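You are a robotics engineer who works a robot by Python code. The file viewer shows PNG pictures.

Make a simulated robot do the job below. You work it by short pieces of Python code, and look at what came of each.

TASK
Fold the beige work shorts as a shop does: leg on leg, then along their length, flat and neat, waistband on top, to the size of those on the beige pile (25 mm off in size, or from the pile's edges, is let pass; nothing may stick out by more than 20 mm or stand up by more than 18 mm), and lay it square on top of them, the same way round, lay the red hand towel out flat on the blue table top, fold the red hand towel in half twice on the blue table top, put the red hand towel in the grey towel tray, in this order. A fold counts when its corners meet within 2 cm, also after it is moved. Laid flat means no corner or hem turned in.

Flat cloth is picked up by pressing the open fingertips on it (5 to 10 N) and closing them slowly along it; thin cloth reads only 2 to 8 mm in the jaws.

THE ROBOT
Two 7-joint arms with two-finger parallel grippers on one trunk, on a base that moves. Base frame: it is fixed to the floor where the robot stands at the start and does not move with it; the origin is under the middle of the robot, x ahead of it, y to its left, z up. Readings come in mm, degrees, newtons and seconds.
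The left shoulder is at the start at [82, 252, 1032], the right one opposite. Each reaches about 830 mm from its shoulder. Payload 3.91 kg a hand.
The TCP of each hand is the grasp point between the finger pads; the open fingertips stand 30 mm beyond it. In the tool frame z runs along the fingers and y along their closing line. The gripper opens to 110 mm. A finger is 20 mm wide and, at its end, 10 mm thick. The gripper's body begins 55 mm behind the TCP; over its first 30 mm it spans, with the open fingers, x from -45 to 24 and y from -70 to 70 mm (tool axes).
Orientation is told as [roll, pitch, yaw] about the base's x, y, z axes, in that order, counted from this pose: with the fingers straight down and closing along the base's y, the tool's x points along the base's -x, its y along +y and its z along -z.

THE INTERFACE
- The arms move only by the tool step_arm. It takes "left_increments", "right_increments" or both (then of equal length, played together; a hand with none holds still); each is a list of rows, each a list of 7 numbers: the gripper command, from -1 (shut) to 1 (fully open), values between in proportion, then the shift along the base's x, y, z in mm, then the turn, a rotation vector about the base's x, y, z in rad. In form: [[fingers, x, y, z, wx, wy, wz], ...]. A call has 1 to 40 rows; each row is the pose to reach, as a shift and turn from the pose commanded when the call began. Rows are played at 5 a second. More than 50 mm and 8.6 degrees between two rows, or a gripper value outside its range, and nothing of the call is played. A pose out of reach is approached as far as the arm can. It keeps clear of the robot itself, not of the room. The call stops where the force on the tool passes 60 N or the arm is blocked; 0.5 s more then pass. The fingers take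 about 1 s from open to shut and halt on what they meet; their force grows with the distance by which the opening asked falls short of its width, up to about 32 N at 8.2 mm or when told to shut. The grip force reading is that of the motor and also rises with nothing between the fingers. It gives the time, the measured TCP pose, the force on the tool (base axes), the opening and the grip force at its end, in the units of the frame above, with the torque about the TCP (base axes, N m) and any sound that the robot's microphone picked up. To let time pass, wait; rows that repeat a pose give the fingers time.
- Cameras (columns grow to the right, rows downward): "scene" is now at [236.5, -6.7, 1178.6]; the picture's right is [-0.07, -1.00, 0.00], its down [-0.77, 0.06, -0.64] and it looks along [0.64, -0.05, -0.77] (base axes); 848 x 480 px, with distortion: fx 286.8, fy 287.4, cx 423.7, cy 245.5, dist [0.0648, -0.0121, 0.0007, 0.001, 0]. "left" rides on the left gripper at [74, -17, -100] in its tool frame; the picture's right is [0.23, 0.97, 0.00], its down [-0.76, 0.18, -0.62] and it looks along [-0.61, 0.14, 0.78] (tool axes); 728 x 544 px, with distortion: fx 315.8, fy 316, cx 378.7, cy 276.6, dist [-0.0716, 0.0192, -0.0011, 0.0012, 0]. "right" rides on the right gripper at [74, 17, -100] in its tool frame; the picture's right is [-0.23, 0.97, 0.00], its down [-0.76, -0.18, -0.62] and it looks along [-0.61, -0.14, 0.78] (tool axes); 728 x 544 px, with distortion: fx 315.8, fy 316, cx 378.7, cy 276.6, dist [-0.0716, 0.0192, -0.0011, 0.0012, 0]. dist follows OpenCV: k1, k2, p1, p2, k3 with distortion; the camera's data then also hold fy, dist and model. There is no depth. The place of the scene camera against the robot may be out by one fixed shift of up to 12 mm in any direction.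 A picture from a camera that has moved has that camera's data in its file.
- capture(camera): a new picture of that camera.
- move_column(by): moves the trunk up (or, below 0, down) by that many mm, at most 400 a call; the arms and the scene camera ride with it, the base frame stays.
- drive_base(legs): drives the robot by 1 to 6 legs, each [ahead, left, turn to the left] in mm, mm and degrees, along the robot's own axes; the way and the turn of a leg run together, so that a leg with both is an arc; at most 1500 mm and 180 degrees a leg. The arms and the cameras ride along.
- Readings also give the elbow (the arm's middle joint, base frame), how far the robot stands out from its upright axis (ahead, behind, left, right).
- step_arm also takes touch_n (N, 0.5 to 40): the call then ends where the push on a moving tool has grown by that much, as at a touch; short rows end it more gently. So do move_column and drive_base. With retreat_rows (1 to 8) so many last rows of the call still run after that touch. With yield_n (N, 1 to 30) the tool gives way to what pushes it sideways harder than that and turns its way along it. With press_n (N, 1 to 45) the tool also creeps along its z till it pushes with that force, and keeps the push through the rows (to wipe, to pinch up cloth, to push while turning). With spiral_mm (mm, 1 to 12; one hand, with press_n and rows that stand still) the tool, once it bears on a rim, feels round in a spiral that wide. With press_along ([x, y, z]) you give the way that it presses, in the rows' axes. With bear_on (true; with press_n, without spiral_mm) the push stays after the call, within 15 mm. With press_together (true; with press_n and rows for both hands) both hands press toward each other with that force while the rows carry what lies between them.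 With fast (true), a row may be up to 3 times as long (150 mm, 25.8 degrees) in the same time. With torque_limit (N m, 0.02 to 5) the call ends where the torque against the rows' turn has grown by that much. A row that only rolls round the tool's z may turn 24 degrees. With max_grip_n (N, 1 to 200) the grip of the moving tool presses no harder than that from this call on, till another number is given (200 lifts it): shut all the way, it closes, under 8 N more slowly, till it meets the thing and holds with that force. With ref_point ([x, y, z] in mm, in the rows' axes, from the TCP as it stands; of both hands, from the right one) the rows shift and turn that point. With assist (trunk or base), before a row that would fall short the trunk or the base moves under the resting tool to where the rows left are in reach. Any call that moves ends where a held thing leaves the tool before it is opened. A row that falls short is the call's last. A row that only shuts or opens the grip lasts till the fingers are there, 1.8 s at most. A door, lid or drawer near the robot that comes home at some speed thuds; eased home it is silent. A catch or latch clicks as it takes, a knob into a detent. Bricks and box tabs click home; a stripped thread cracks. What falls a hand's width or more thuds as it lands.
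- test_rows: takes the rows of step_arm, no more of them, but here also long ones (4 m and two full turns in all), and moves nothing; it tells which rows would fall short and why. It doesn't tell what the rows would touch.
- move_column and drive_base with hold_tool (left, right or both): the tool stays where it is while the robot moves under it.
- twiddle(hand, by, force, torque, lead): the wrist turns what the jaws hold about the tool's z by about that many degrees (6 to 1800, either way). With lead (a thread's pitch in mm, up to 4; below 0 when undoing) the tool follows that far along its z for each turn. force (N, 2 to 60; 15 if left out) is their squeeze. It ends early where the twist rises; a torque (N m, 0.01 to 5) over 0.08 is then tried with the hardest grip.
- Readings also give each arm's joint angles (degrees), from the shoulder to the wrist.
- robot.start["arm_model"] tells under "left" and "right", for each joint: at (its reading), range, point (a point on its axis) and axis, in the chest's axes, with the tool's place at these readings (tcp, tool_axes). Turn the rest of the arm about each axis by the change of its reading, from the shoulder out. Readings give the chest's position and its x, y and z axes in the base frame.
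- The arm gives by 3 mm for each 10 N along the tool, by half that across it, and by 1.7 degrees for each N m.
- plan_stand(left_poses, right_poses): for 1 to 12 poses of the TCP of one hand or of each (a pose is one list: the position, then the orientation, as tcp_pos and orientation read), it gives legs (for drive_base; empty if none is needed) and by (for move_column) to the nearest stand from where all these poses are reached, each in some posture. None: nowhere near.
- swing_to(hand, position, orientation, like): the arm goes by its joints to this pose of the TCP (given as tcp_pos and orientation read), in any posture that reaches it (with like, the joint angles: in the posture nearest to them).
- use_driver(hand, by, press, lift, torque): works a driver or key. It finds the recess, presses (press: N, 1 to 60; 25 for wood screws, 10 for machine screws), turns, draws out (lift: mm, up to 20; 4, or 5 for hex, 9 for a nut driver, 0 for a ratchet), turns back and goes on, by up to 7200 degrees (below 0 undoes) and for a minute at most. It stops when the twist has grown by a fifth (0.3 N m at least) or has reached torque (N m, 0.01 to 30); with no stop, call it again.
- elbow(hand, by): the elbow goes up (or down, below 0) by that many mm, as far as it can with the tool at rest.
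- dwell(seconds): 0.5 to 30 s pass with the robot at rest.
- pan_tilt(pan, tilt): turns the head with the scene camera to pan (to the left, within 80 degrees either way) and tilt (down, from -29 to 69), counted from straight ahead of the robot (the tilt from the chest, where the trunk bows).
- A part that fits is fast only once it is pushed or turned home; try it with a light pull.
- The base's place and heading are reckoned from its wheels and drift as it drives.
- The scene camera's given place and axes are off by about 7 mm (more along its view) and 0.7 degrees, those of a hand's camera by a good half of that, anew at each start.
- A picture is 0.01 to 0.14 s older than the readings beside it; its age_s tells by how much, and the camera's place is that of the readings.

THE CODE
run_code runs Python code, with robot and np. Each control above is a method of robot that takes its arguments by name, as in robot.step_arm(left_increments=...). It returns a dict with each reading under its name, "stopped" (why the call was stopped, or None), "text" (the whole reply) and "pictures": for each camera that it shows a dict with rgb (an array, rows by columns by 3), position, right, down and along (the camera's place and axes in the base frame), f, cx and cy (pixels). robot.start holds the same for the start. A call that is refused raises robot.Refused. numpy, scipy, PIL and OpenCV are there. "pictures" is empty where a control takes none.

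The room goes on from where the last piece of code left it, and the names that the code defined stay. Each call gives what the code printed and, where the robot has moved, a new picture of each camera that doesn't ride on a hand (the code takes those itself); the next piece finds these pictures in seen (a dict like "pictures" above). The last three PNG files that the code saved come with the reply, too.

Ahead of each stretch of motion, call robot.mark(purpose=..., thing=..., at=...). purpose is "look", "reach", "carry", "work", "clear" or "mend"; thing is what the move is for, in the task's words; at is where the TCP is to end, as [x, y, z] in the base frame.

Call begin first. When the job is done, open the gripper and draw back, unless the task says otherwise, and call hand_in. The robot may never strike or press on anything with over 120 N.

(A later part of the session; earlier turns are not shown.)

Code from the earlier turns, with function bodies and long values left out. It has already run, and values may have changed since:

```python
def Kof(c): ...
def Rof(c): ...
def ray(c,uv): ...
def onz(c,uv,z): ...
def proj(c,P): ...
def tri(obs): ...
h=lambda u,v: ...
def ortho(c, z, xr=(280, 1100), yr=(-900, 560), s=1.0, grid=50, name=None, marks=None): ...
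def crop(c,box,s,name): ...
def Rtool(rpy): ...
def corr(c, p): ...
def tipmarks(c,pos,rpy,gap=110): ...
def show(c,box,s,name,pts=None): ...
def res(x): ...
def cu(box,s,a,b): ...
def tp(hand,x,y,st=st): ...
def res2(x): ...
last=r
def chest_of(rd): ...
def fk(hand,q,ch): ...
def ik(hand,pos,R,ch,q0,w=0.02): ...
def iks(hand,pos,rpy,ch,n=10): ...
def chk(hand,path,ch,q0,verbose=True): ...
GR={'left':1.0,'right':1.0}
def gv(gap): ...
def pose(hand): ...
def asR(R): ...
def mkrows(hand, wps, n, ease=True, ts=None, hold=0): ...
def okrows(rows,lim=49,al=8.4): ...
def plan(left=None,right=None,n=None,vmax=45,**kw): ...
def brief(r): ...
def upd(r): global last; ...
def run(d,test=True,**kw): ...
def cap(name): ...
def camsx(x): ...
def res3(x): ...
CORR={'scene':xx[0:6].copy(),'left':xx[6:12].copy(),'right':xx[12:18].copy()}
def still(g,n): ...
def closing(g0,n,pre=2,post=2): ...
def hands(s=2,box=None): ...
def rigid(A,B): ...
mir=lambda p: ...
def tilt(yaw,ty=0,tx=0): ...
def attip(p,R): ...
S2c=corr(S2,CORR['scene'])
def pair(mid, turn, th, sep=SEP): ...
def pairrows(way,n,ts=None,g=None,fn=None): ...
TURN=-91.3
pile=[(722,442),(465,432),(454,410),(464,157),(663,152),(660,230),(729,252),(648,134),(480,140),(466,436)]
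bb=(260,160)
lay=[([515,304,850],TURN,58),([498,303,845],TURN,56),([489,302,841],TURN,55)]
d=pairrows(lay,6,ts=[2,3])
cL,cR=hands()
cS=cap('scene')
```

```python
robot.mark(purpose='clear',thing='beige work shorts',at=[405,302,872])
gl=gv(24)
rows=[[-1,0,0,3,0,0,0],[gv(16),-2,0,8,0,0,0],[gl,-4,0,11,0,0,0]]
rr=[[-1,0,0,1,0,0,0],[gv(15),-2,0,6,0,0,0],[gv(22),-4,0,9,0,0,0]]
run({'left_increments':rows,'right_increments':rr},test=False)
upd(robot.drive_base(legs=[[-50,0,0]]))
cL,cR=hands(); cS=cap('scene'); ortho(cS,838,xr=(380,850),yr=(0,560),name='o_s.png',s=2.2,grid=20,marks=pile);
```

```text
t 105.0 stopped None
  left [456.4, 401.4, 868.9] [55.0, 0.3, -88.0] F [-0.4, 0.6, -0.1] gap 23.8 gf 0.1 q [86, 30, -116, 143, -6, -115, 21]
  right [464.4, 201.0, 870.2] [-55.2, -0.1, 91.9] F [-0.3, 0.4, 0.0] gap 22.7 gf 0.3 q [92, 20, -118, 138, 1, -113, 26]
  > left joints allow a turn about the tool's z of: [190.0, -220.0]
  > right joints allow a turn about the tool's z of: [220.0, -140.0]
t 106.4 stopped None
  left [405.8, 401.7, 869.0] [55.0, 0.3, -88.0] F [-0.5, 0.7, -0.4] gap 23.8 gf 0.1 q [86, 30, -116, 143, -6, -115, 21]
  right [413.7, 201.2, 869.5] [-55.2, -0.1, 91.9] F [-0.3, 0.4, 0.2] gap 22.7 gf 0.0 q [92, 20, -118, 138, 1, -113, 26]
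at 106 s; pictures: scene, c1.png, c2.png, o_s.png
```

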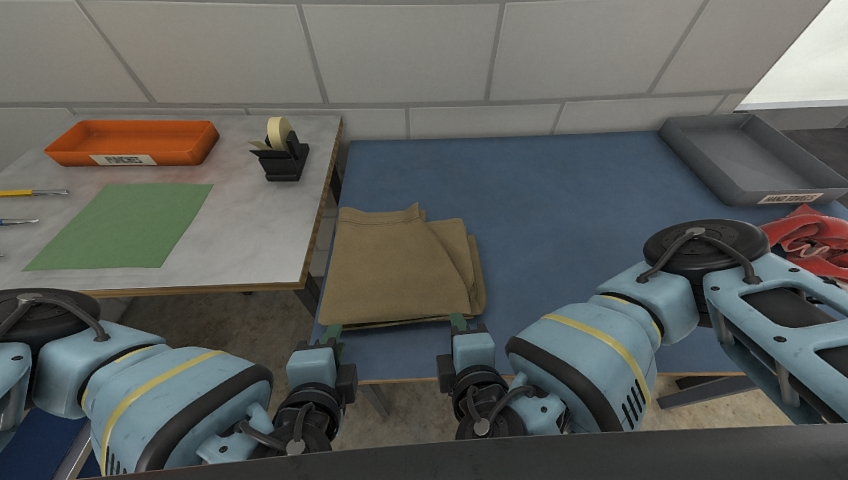

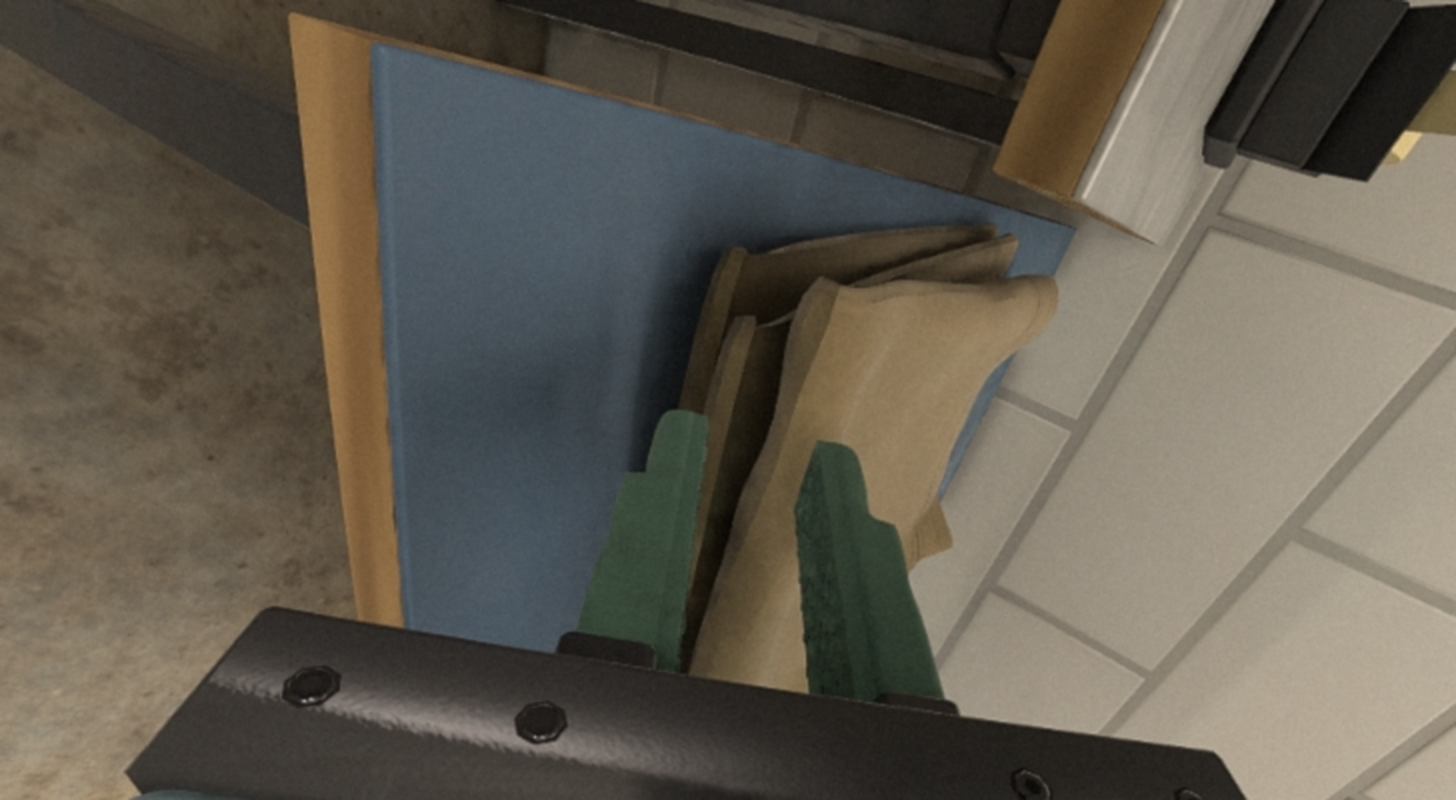

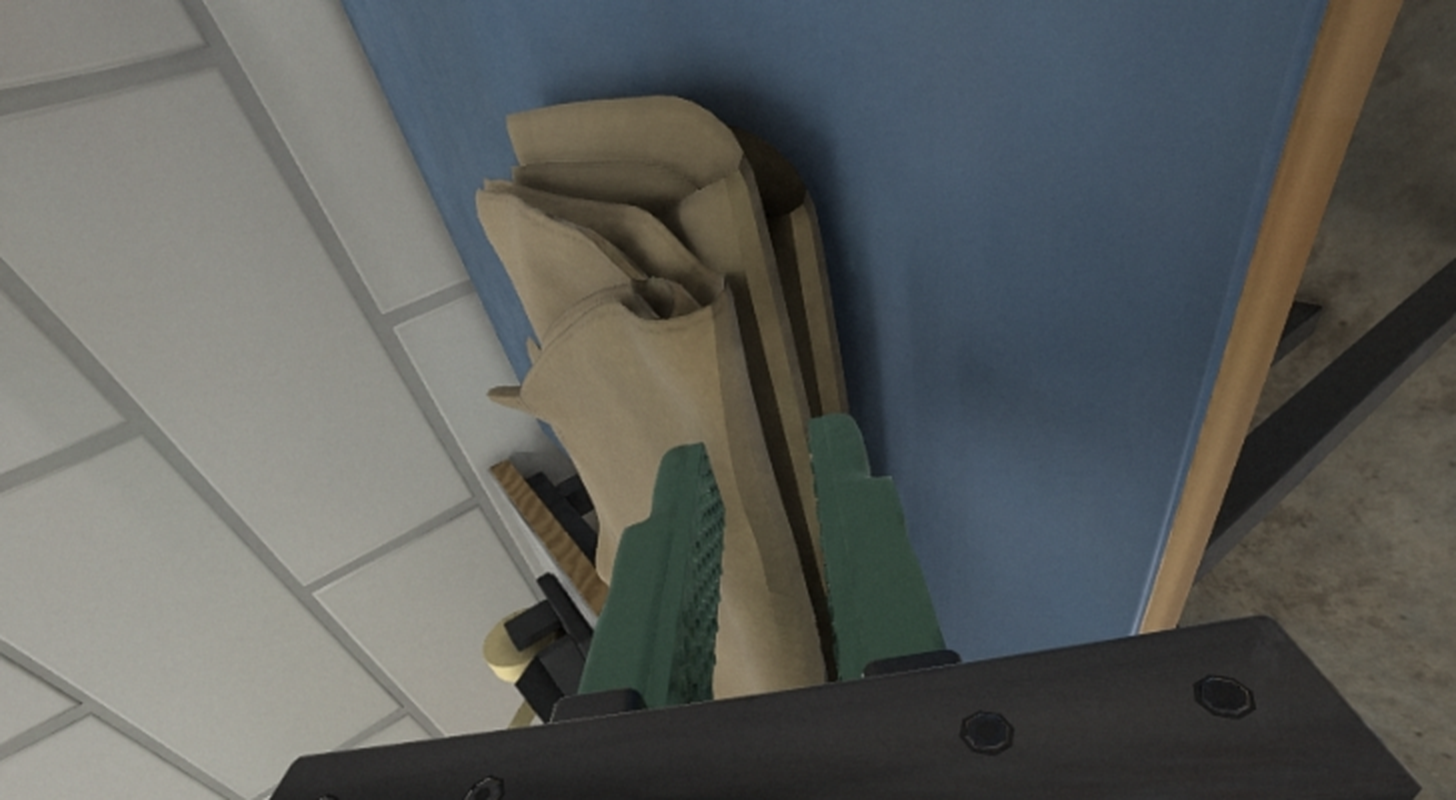

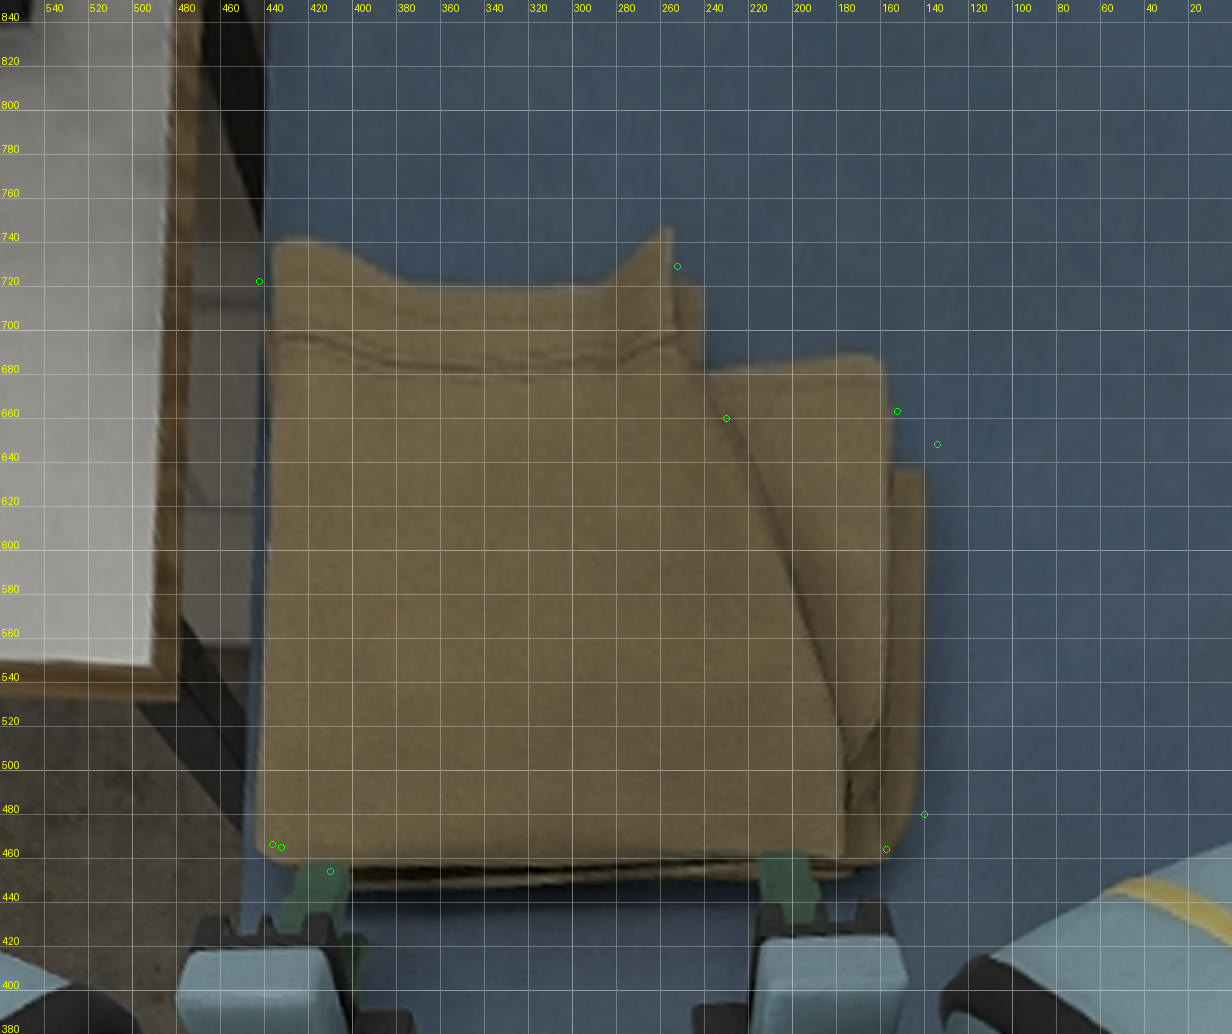

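```python
ps=lambda x,y,z=838:proj(cS,[x,y,z])[0]
print('fold left',tri([(cL,h(828,281)),(cS,ps(464,442))]))
print('fold right',tri([(cR,h(712,310)),(cS,ps(462,177))]))
print('fold right loop top',tri([(cR,h(660,318)),(cS,ps(478,177))]))
print('waist centre',tri([(cL,h(1053,283)),(cS,ps(742,428))]))
print('tab',tri([(cR,h(488,394)),(cL,h(951,545)),(cS,ps(747,257))]))
print('lower tab',tri([(cR,h(529,340)),(cS,ps(719,241))]))
print('hem',tri([(cR,h(478,194)),(cS,ps(688,160))]))
show(cL,(330,90,560,330),5,'c1.png'); show(cR,(220,40,450,330),4.5,'c2.png'); show(cS,(300,185,510,345),7,'c3.png')
```

```text
fold left (array([462.4, 440.4, 840.8]), [0.6, 0.6])
fold right (array([462.7, 174.8, 841.1]), [3.3, 3.3])
fold right loop top (array([474.9, 176. , 849.2]), [3.6, 3.6])
waist centre (array([732.1, 426.8, 849. ]), [2.3, 2.3])
tab (array([716.5, 255.1, 869.4]), [3.2, 0.2, 3.3])
lower tab (array([726.2, 238.4, 832.4]), [2.5, 2.5])
hem (array([694.3, 155.9, 832.6]), [2.8, 2.8])
at 106 s; pictures: c1.png, c2.png, c3.png
```

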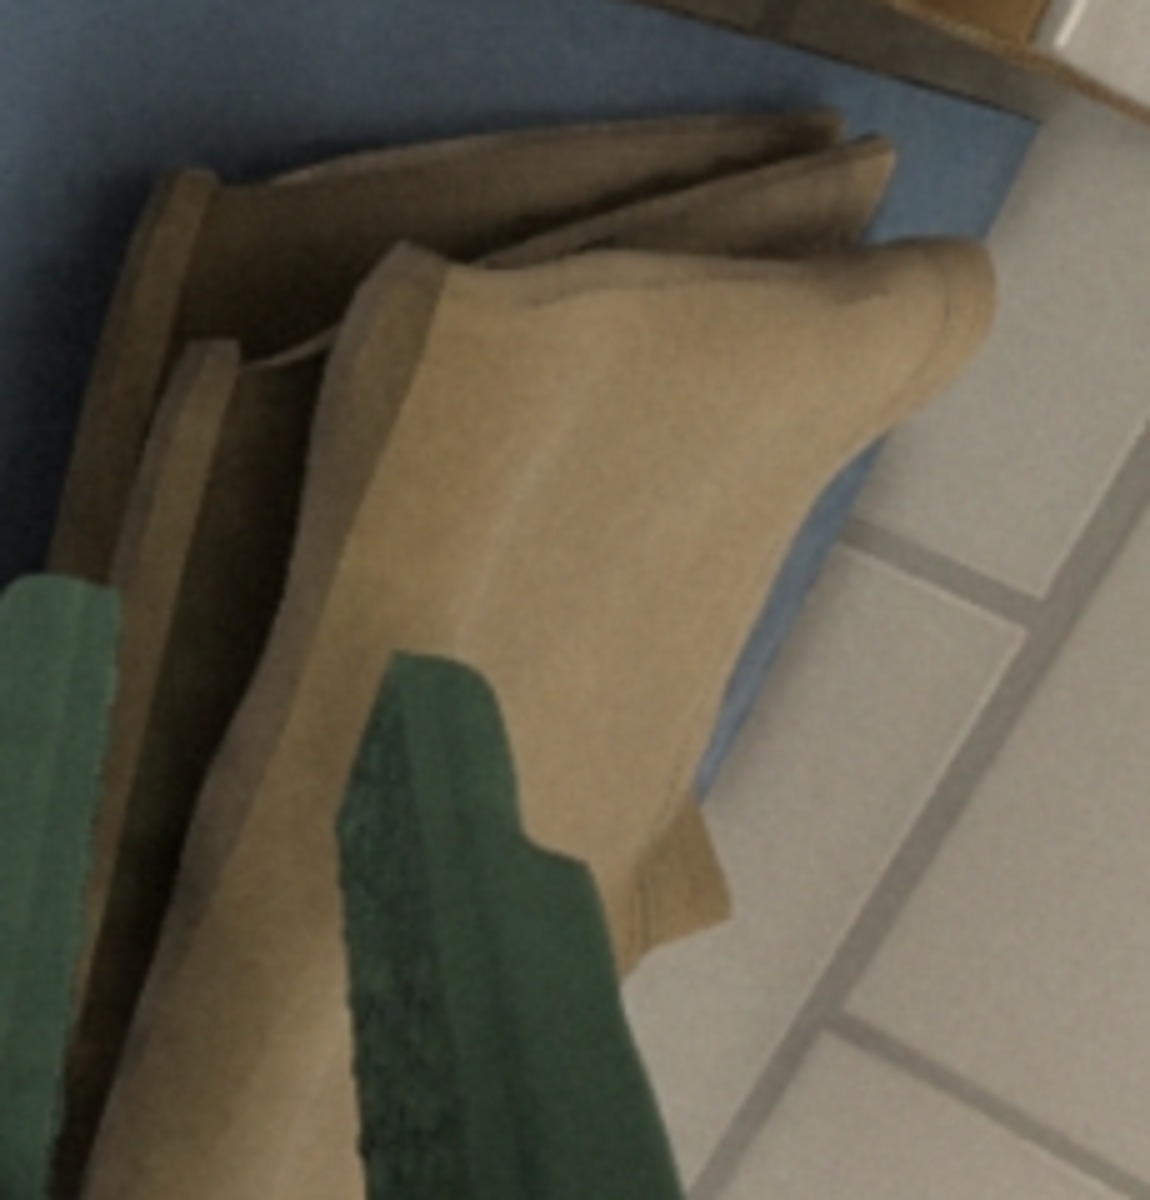

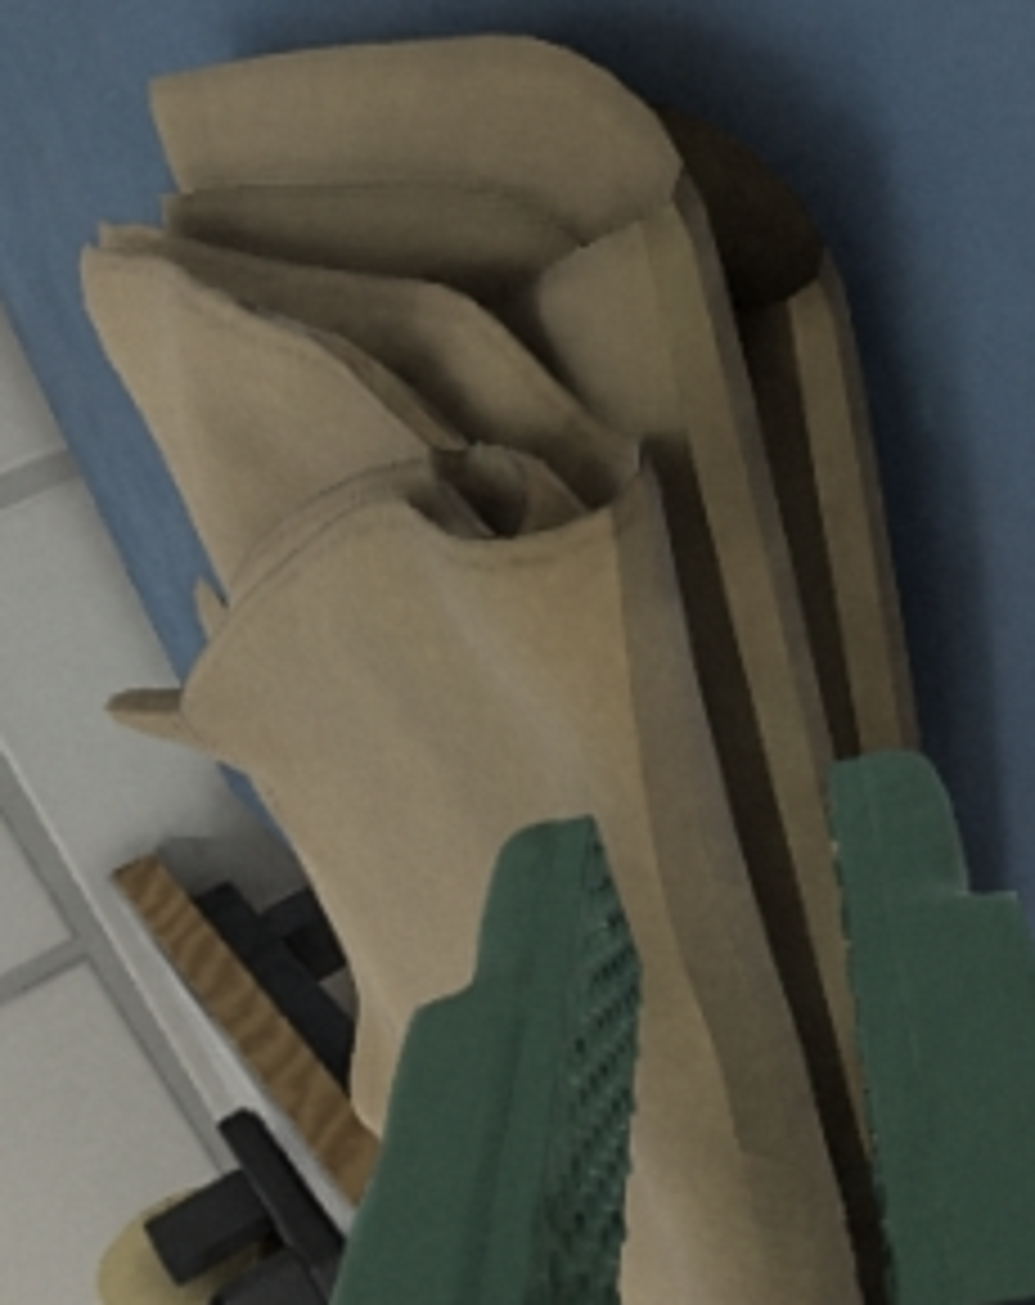

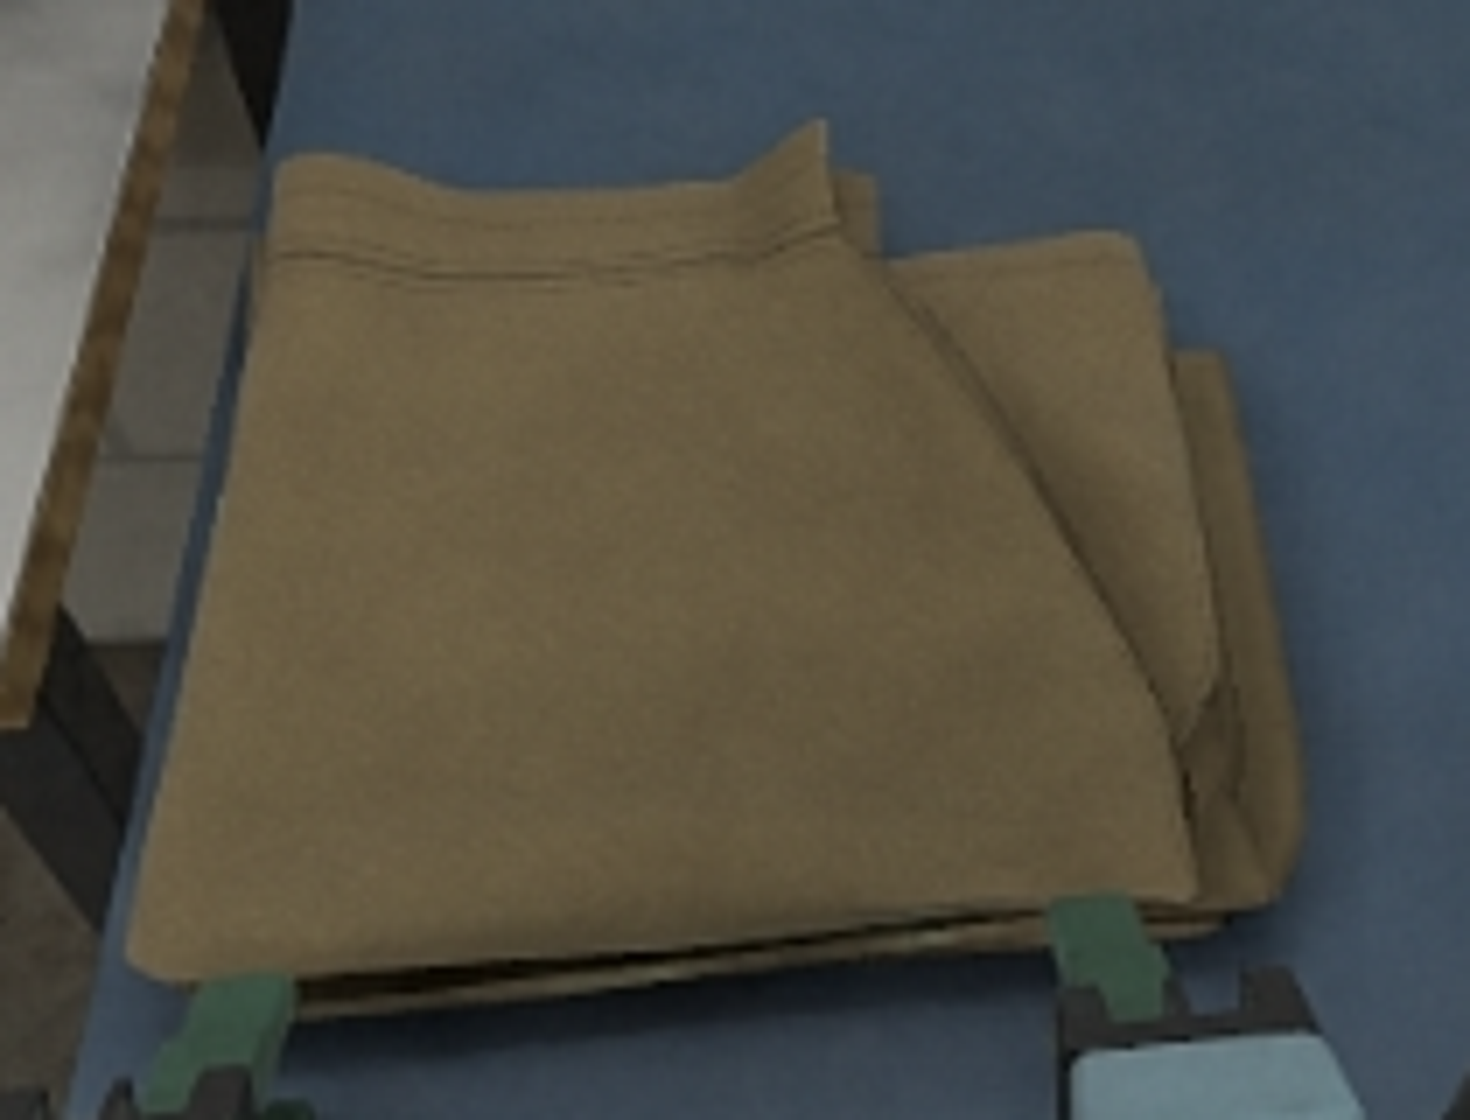

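```python
print('dispenser base',onz(cS,(300,181),871),onz(cS,(266,181),871))
print('roll top',tri([(cS,(278,118)),(S2c,h(318,205))]),'blade',tri([(cS,(250,151)),(S2c,h(237,266))]))
RLp=tilt(-88,0);RRp=tilt(92,-8)
robot.mark(purpose='work',thing='beige work shorts',at=[706,428,868])
d=plan(left=[(attip([450,403,900],tilt(-88,-45)),tilt(-88,-45),None),(attip([600,418,915],tilt(-88,-15)),tilt(-88,-15),None),(attip([700,427,885],RLp),RLp,gv(14)),(attip([706,428,862],RLp),RLp,None)],
       right=[(attip([456,203,902],tilt(92,-45)),tilt(92,-45),None),(attip([600,245,918],tilt(92,-20)),tilt(92,-20),None),(attip([697,272,900],RRp),RRp,gv(12)),(attip([702,268,880],RRp),RRp,None)],n=18,ts=[1,2.6,4,4.6])
run(d)
cL,cR=hands()
```

```text
dispenser base [797.5 523.1 871. ] [801.7 599.2 871. ]
roll top (array([906.1, 558.7, 962.4]), [0.7, 0.7]) blade (array([795. , 592.6, 954.7]), [0.8, 0.8])
TEST: left hand would fall short: row 1, 2, 3, 4, 5, 6 (row 1: joint 4, 6 at its end (1 is at the shoulder); short by 5.0 mm and 1.0 degrees; another posture of the arm reaches the last pose; with assist the robot looks for a place from which the rows are in reach)
Traceback (most recent call last):
  File "code44", line 8, in <module>
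    run(d)
    ~~~^^^
  File "code12", line 48, in run
    if 'fall short' in t and 'no row' not in t.lower(): print('TEST:',t); raise Exception('would fall short')
                                                                          ^^^^^^^^^^^^^^^^^^^^^^^^^^^^^^^^^^^
Exception: would fall short
at 106 s; pictures: scene
```

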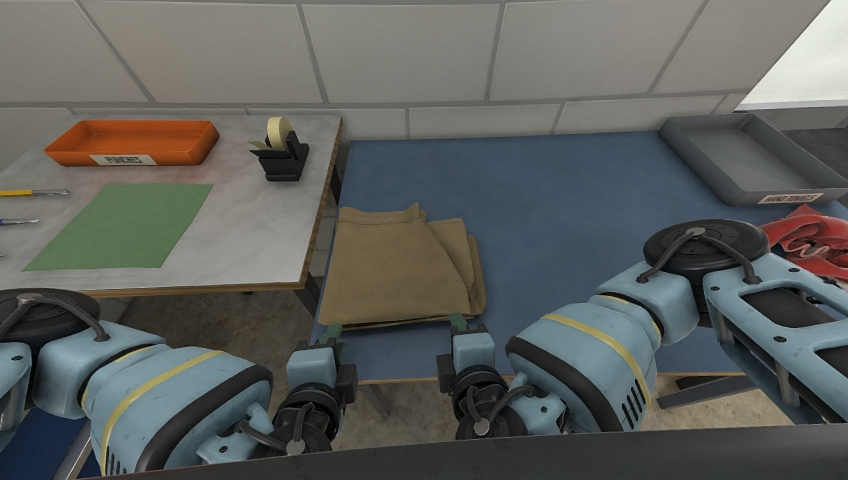

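```python
d=plan(left=[(attip([434,400,874],tilt(-88,-34)),tilt(-88,-34),None),(attip([500,405,905],tilt(-88,-14)),tilt(-88,-14),None),(attip([685,426,895],RLp),RLp,gv(14)),(attip([706,428,864],RLp),RLp,None)],
       right=[(attip([442,202,875],tilt(92,-36)),tilt(92,-36),None),(attip([505,220,908],tilt(92,-18)),tilt(92,-18),None),(attip([680,274,905],RRp),RRp,gv(12)),(attip([702,274,880],RRp),RRp,None)],n=18,ts=[1.2,2.4,4.4,5.2])
run(d)
cL,cR=hands()
```

```text
TEST: left hand would fall short: row 2, 3, 4, 5, 6 (row 2: joint 4, 6 at its end (1 is at the shoulder); short by 6.0 mm and 4.0 degrees; another posture of the arm reaches the last pose; with assist the robot looks for a place from which the rows are in reach)
Traceback (most recent call last):
  File "code45", line 4, in <module>
    run(d)
    ~~~^^^
  File "code12", line 48, in run
    if 'fall short' in t and 'no row' not in t.lower(): print('TEST:',t); raise Exception('would fall short')
                                                                          ^^^^^^^^^^^^^^^^^^^^^^^^^^^^^^^^^^^
Exception: would fall short
at 106 s; pictures: scene
```

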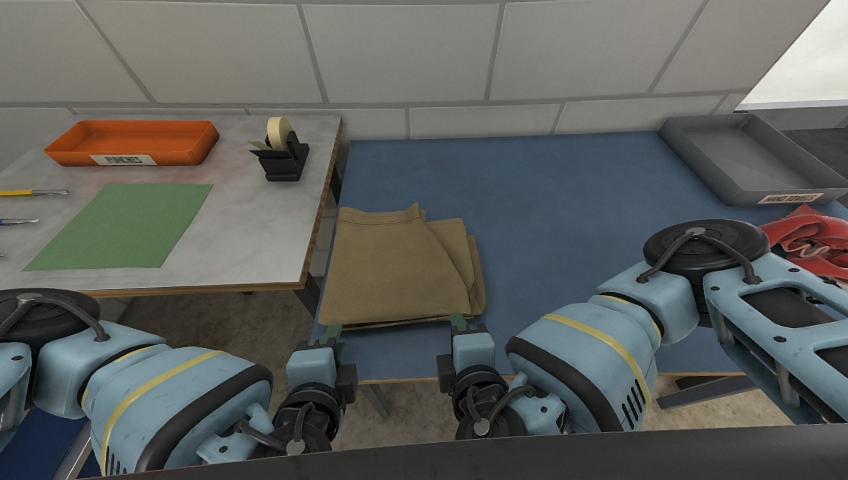

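```python
d=plan(left=[(attip([436,372,870],tilt(-88,-34)),tilt(-88,-34),None),(attip([505,372,900],tilt(-88,-14)),tilt(-88,-14),None),(attip([685,422,895],RLp),RLp,gv(14)),(attip([706,428,864],RLp),RLp,None)],
       right=[(attip([442,196,873],tilt(92,-36)),tilt(92,-36),None),(attip([505,205,905],tilt(92,-18)),tilt(92,-18),None),(attip([680,268,905],RRp),RRp,gv(12)),(attip([702,272,880],RRp),RRp,None)],n=18,ts=[1.2,2.4,4.4,5.2])
run(d)
cL,cR=hands()
```

```text
t 110.5 stopped None
  left [705.4, 428.3, 894.5] [0.2, -0.1, -88.0] F [0.0, 0.5, 0.0] gap 14.8 gf 0.0 q [100, 16, -75, 56, 72, -91, -50]
  right [697.1, 271.8, 910.3] [-8.0, 0.2, 92.0] F [-0.2, 0.1, -0.2] gap 12.6 gf 0.2 q [103, 0, -81, 51, 70, -85, -42]
  > left joints allow a turn about the tool's z of: [120.0, -230.0]
  > right joints allow a turn about the tool's z of: [220.0, -130.0]
at 110 s; pictures: scene, c1.png, c2.png
```

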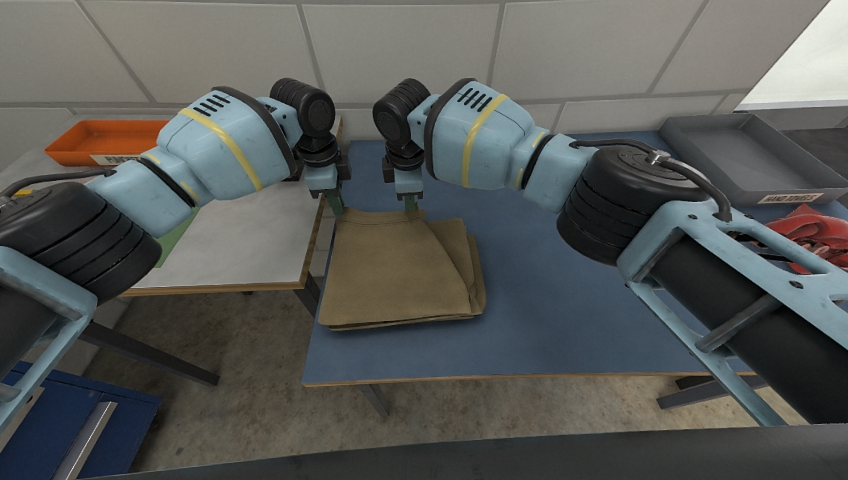

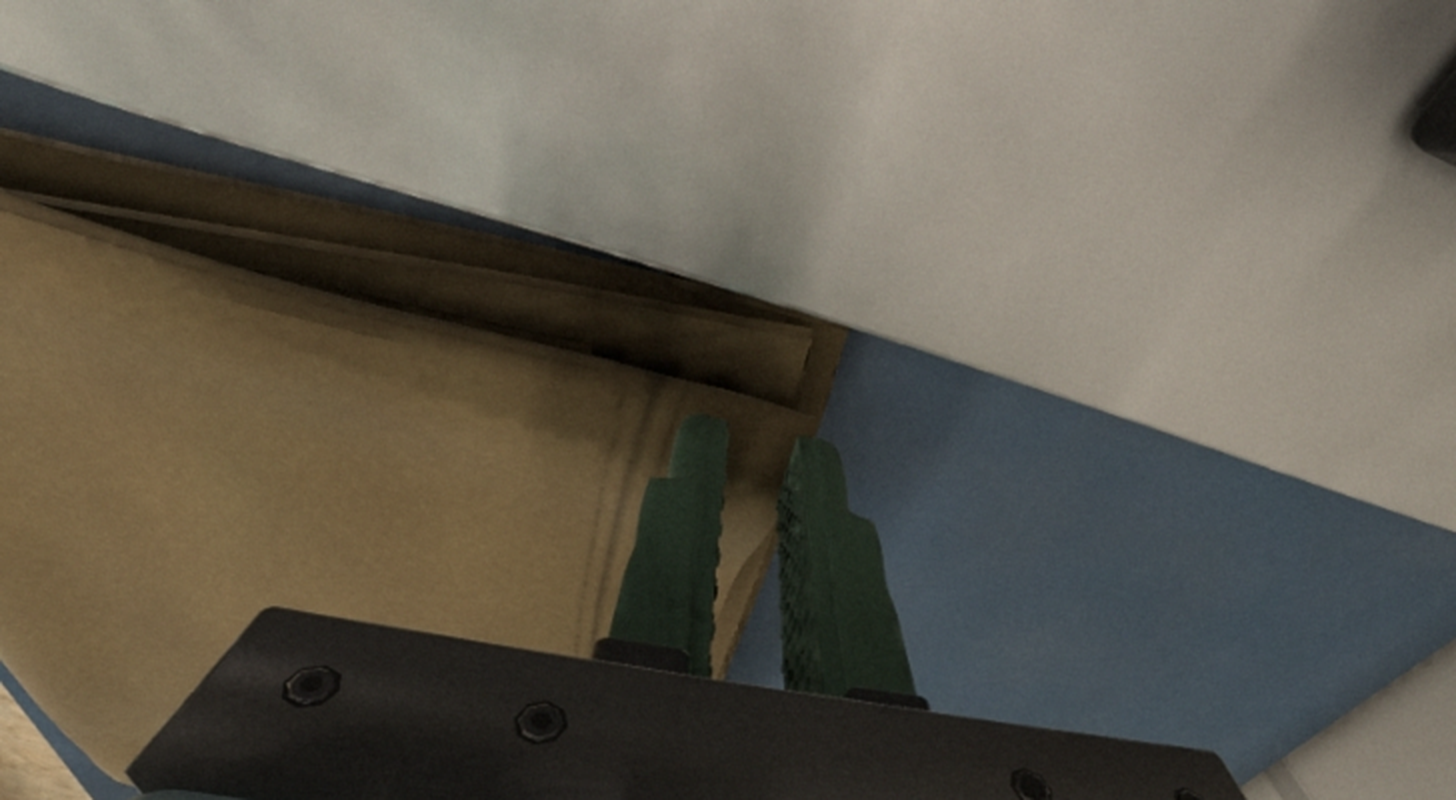

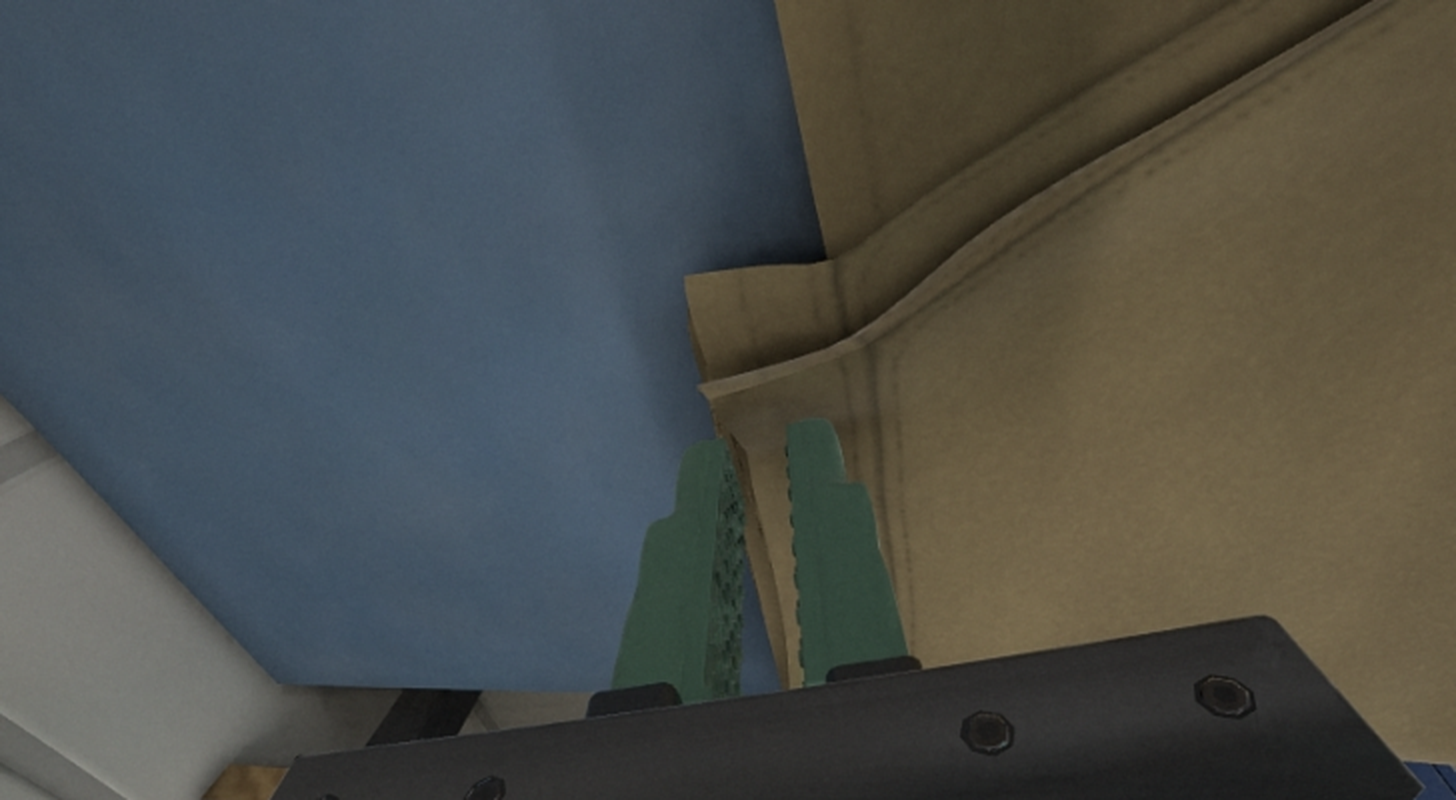

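```python
run(plan(left=[(attip([700,426,852],RLp),RLp,None),(attip([699,427,843],RLp),RLp,None)],right=[(attip([699,266,861],RRp),RRp,None),(attip([699,254,846],RRp),RRp,None)],n=6,ts=[1,2]))
rowsR=still(GR['right'],5)+[[GR['right'],0,-y,0,0,0,0] for y in(2,4,6)]+[[GR['right'],0,-6,0,0,0,0]]*4
run({'left_increments':still(GR['left'],12),'right_increments':rowsR},test=False,press_n=15)
cL,cR=hands()
```

```text
t 112.0 stopped None
  left [699.2, 426.7, 873.0] [-0.3, -0.1, -88.0] F [-0.2, 0.1, 1.2] gap 14.8 gf 0.1 q [97, 16, -75, 56, 71, -89, -50]
  right [694.4, 255.7, 877.0] [-8.1, 0.1, 92.0] F [0.7, 2.3, 2.9] gap 12.4 gf 0.1 q [101, 3, -84, 54, 70, -82, -41]
  > left joints allow a turn about the tool's z of: [120.0, -230.0]
  > right joints allow a turn about the tool's z of: [220.0, -130.0]
t 114.6 stopped None
  left [698.1, 426.3, 865.2] [-0.1, -0.4, -88.1] F [0.6, 0.0, 14.7] gap 14.8 gf 0.1 q [97, 16, -75, 56, 71, -88, -50]
  right [694.6, 254.4, 875.1] [-8.2, -0.8, 92.2] F [-0.2, 8.4, 14.9] gap 12.2 gf 0.0 q [100, 3, -83, 53, 70, -81, -42]
  > left joints allow a turn about the tool's z of: [120.0, -230.0]
  > right joints allow a turn about the tool's z of: [220.0, -130.0]
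at 115 s; pictures: scene, c1.png, c2.png
```

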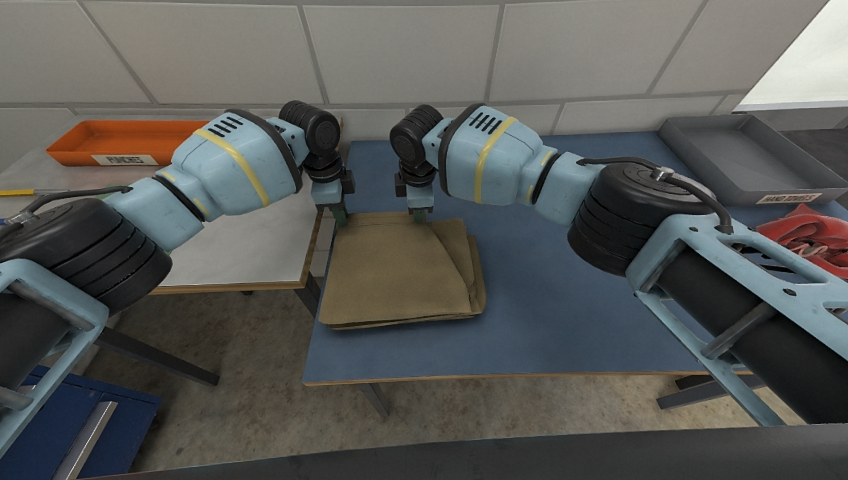

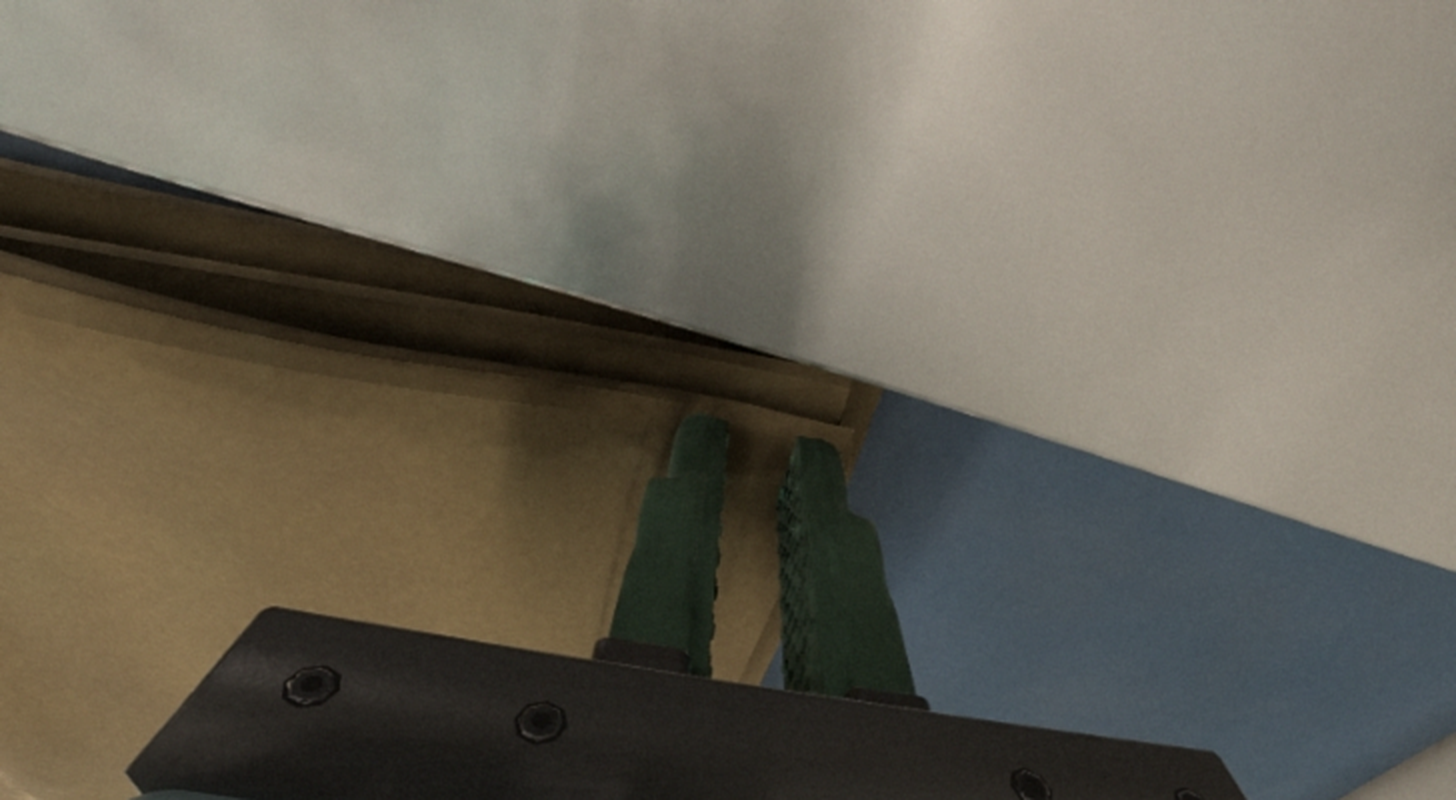

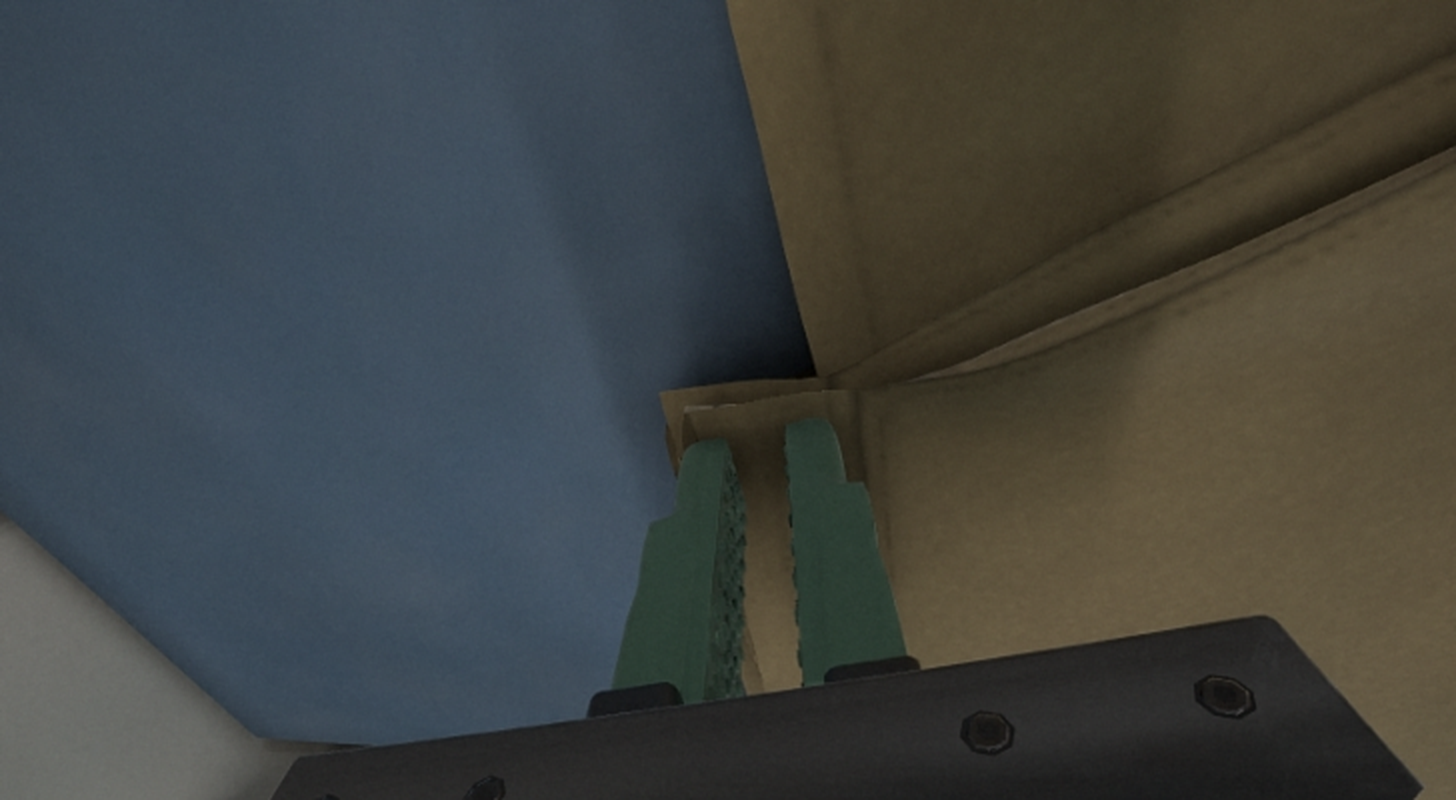

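```python
robot.mark(purpose='clear',thing='beige work shorts',at=[680,255,925])
run(plan(left=[([698,426,885],None,None),([660,420,925],None,None)],right=[([694.6,256,895],None,None),([660,236,930],None,None)],n=6,ts=[1,2.5]))
cL,cR=hands(); cS=cap('scene'); show(cS,(300,185,510,345),7,'c3.png')
```

```text
t 116.7 stopped None
  left [660.7, 420.1, 917.7] [-0.2, -0.1, -88.0] F [-0.3, 0.5, -0.2] gap 14.8 gf 0.0 q [98, 22, -72, 73, 73, -96, -40]
  right [661.8, 230.0, 921.7] [-8.0, 0.3, 92.0] F [0.1, 0.2, 0.0] gap 12.6 gf 0.1 q [103, 12, -81, 72, 70, -89, -34]
  > left joints allow a turn about the tool's z of: [130.0, -220.0]
  > right joints allow a turn about the tool's z of: [240.0, -140.0]
at 117 s; pictures: scene, c1.png, c2.png, c3.png
```

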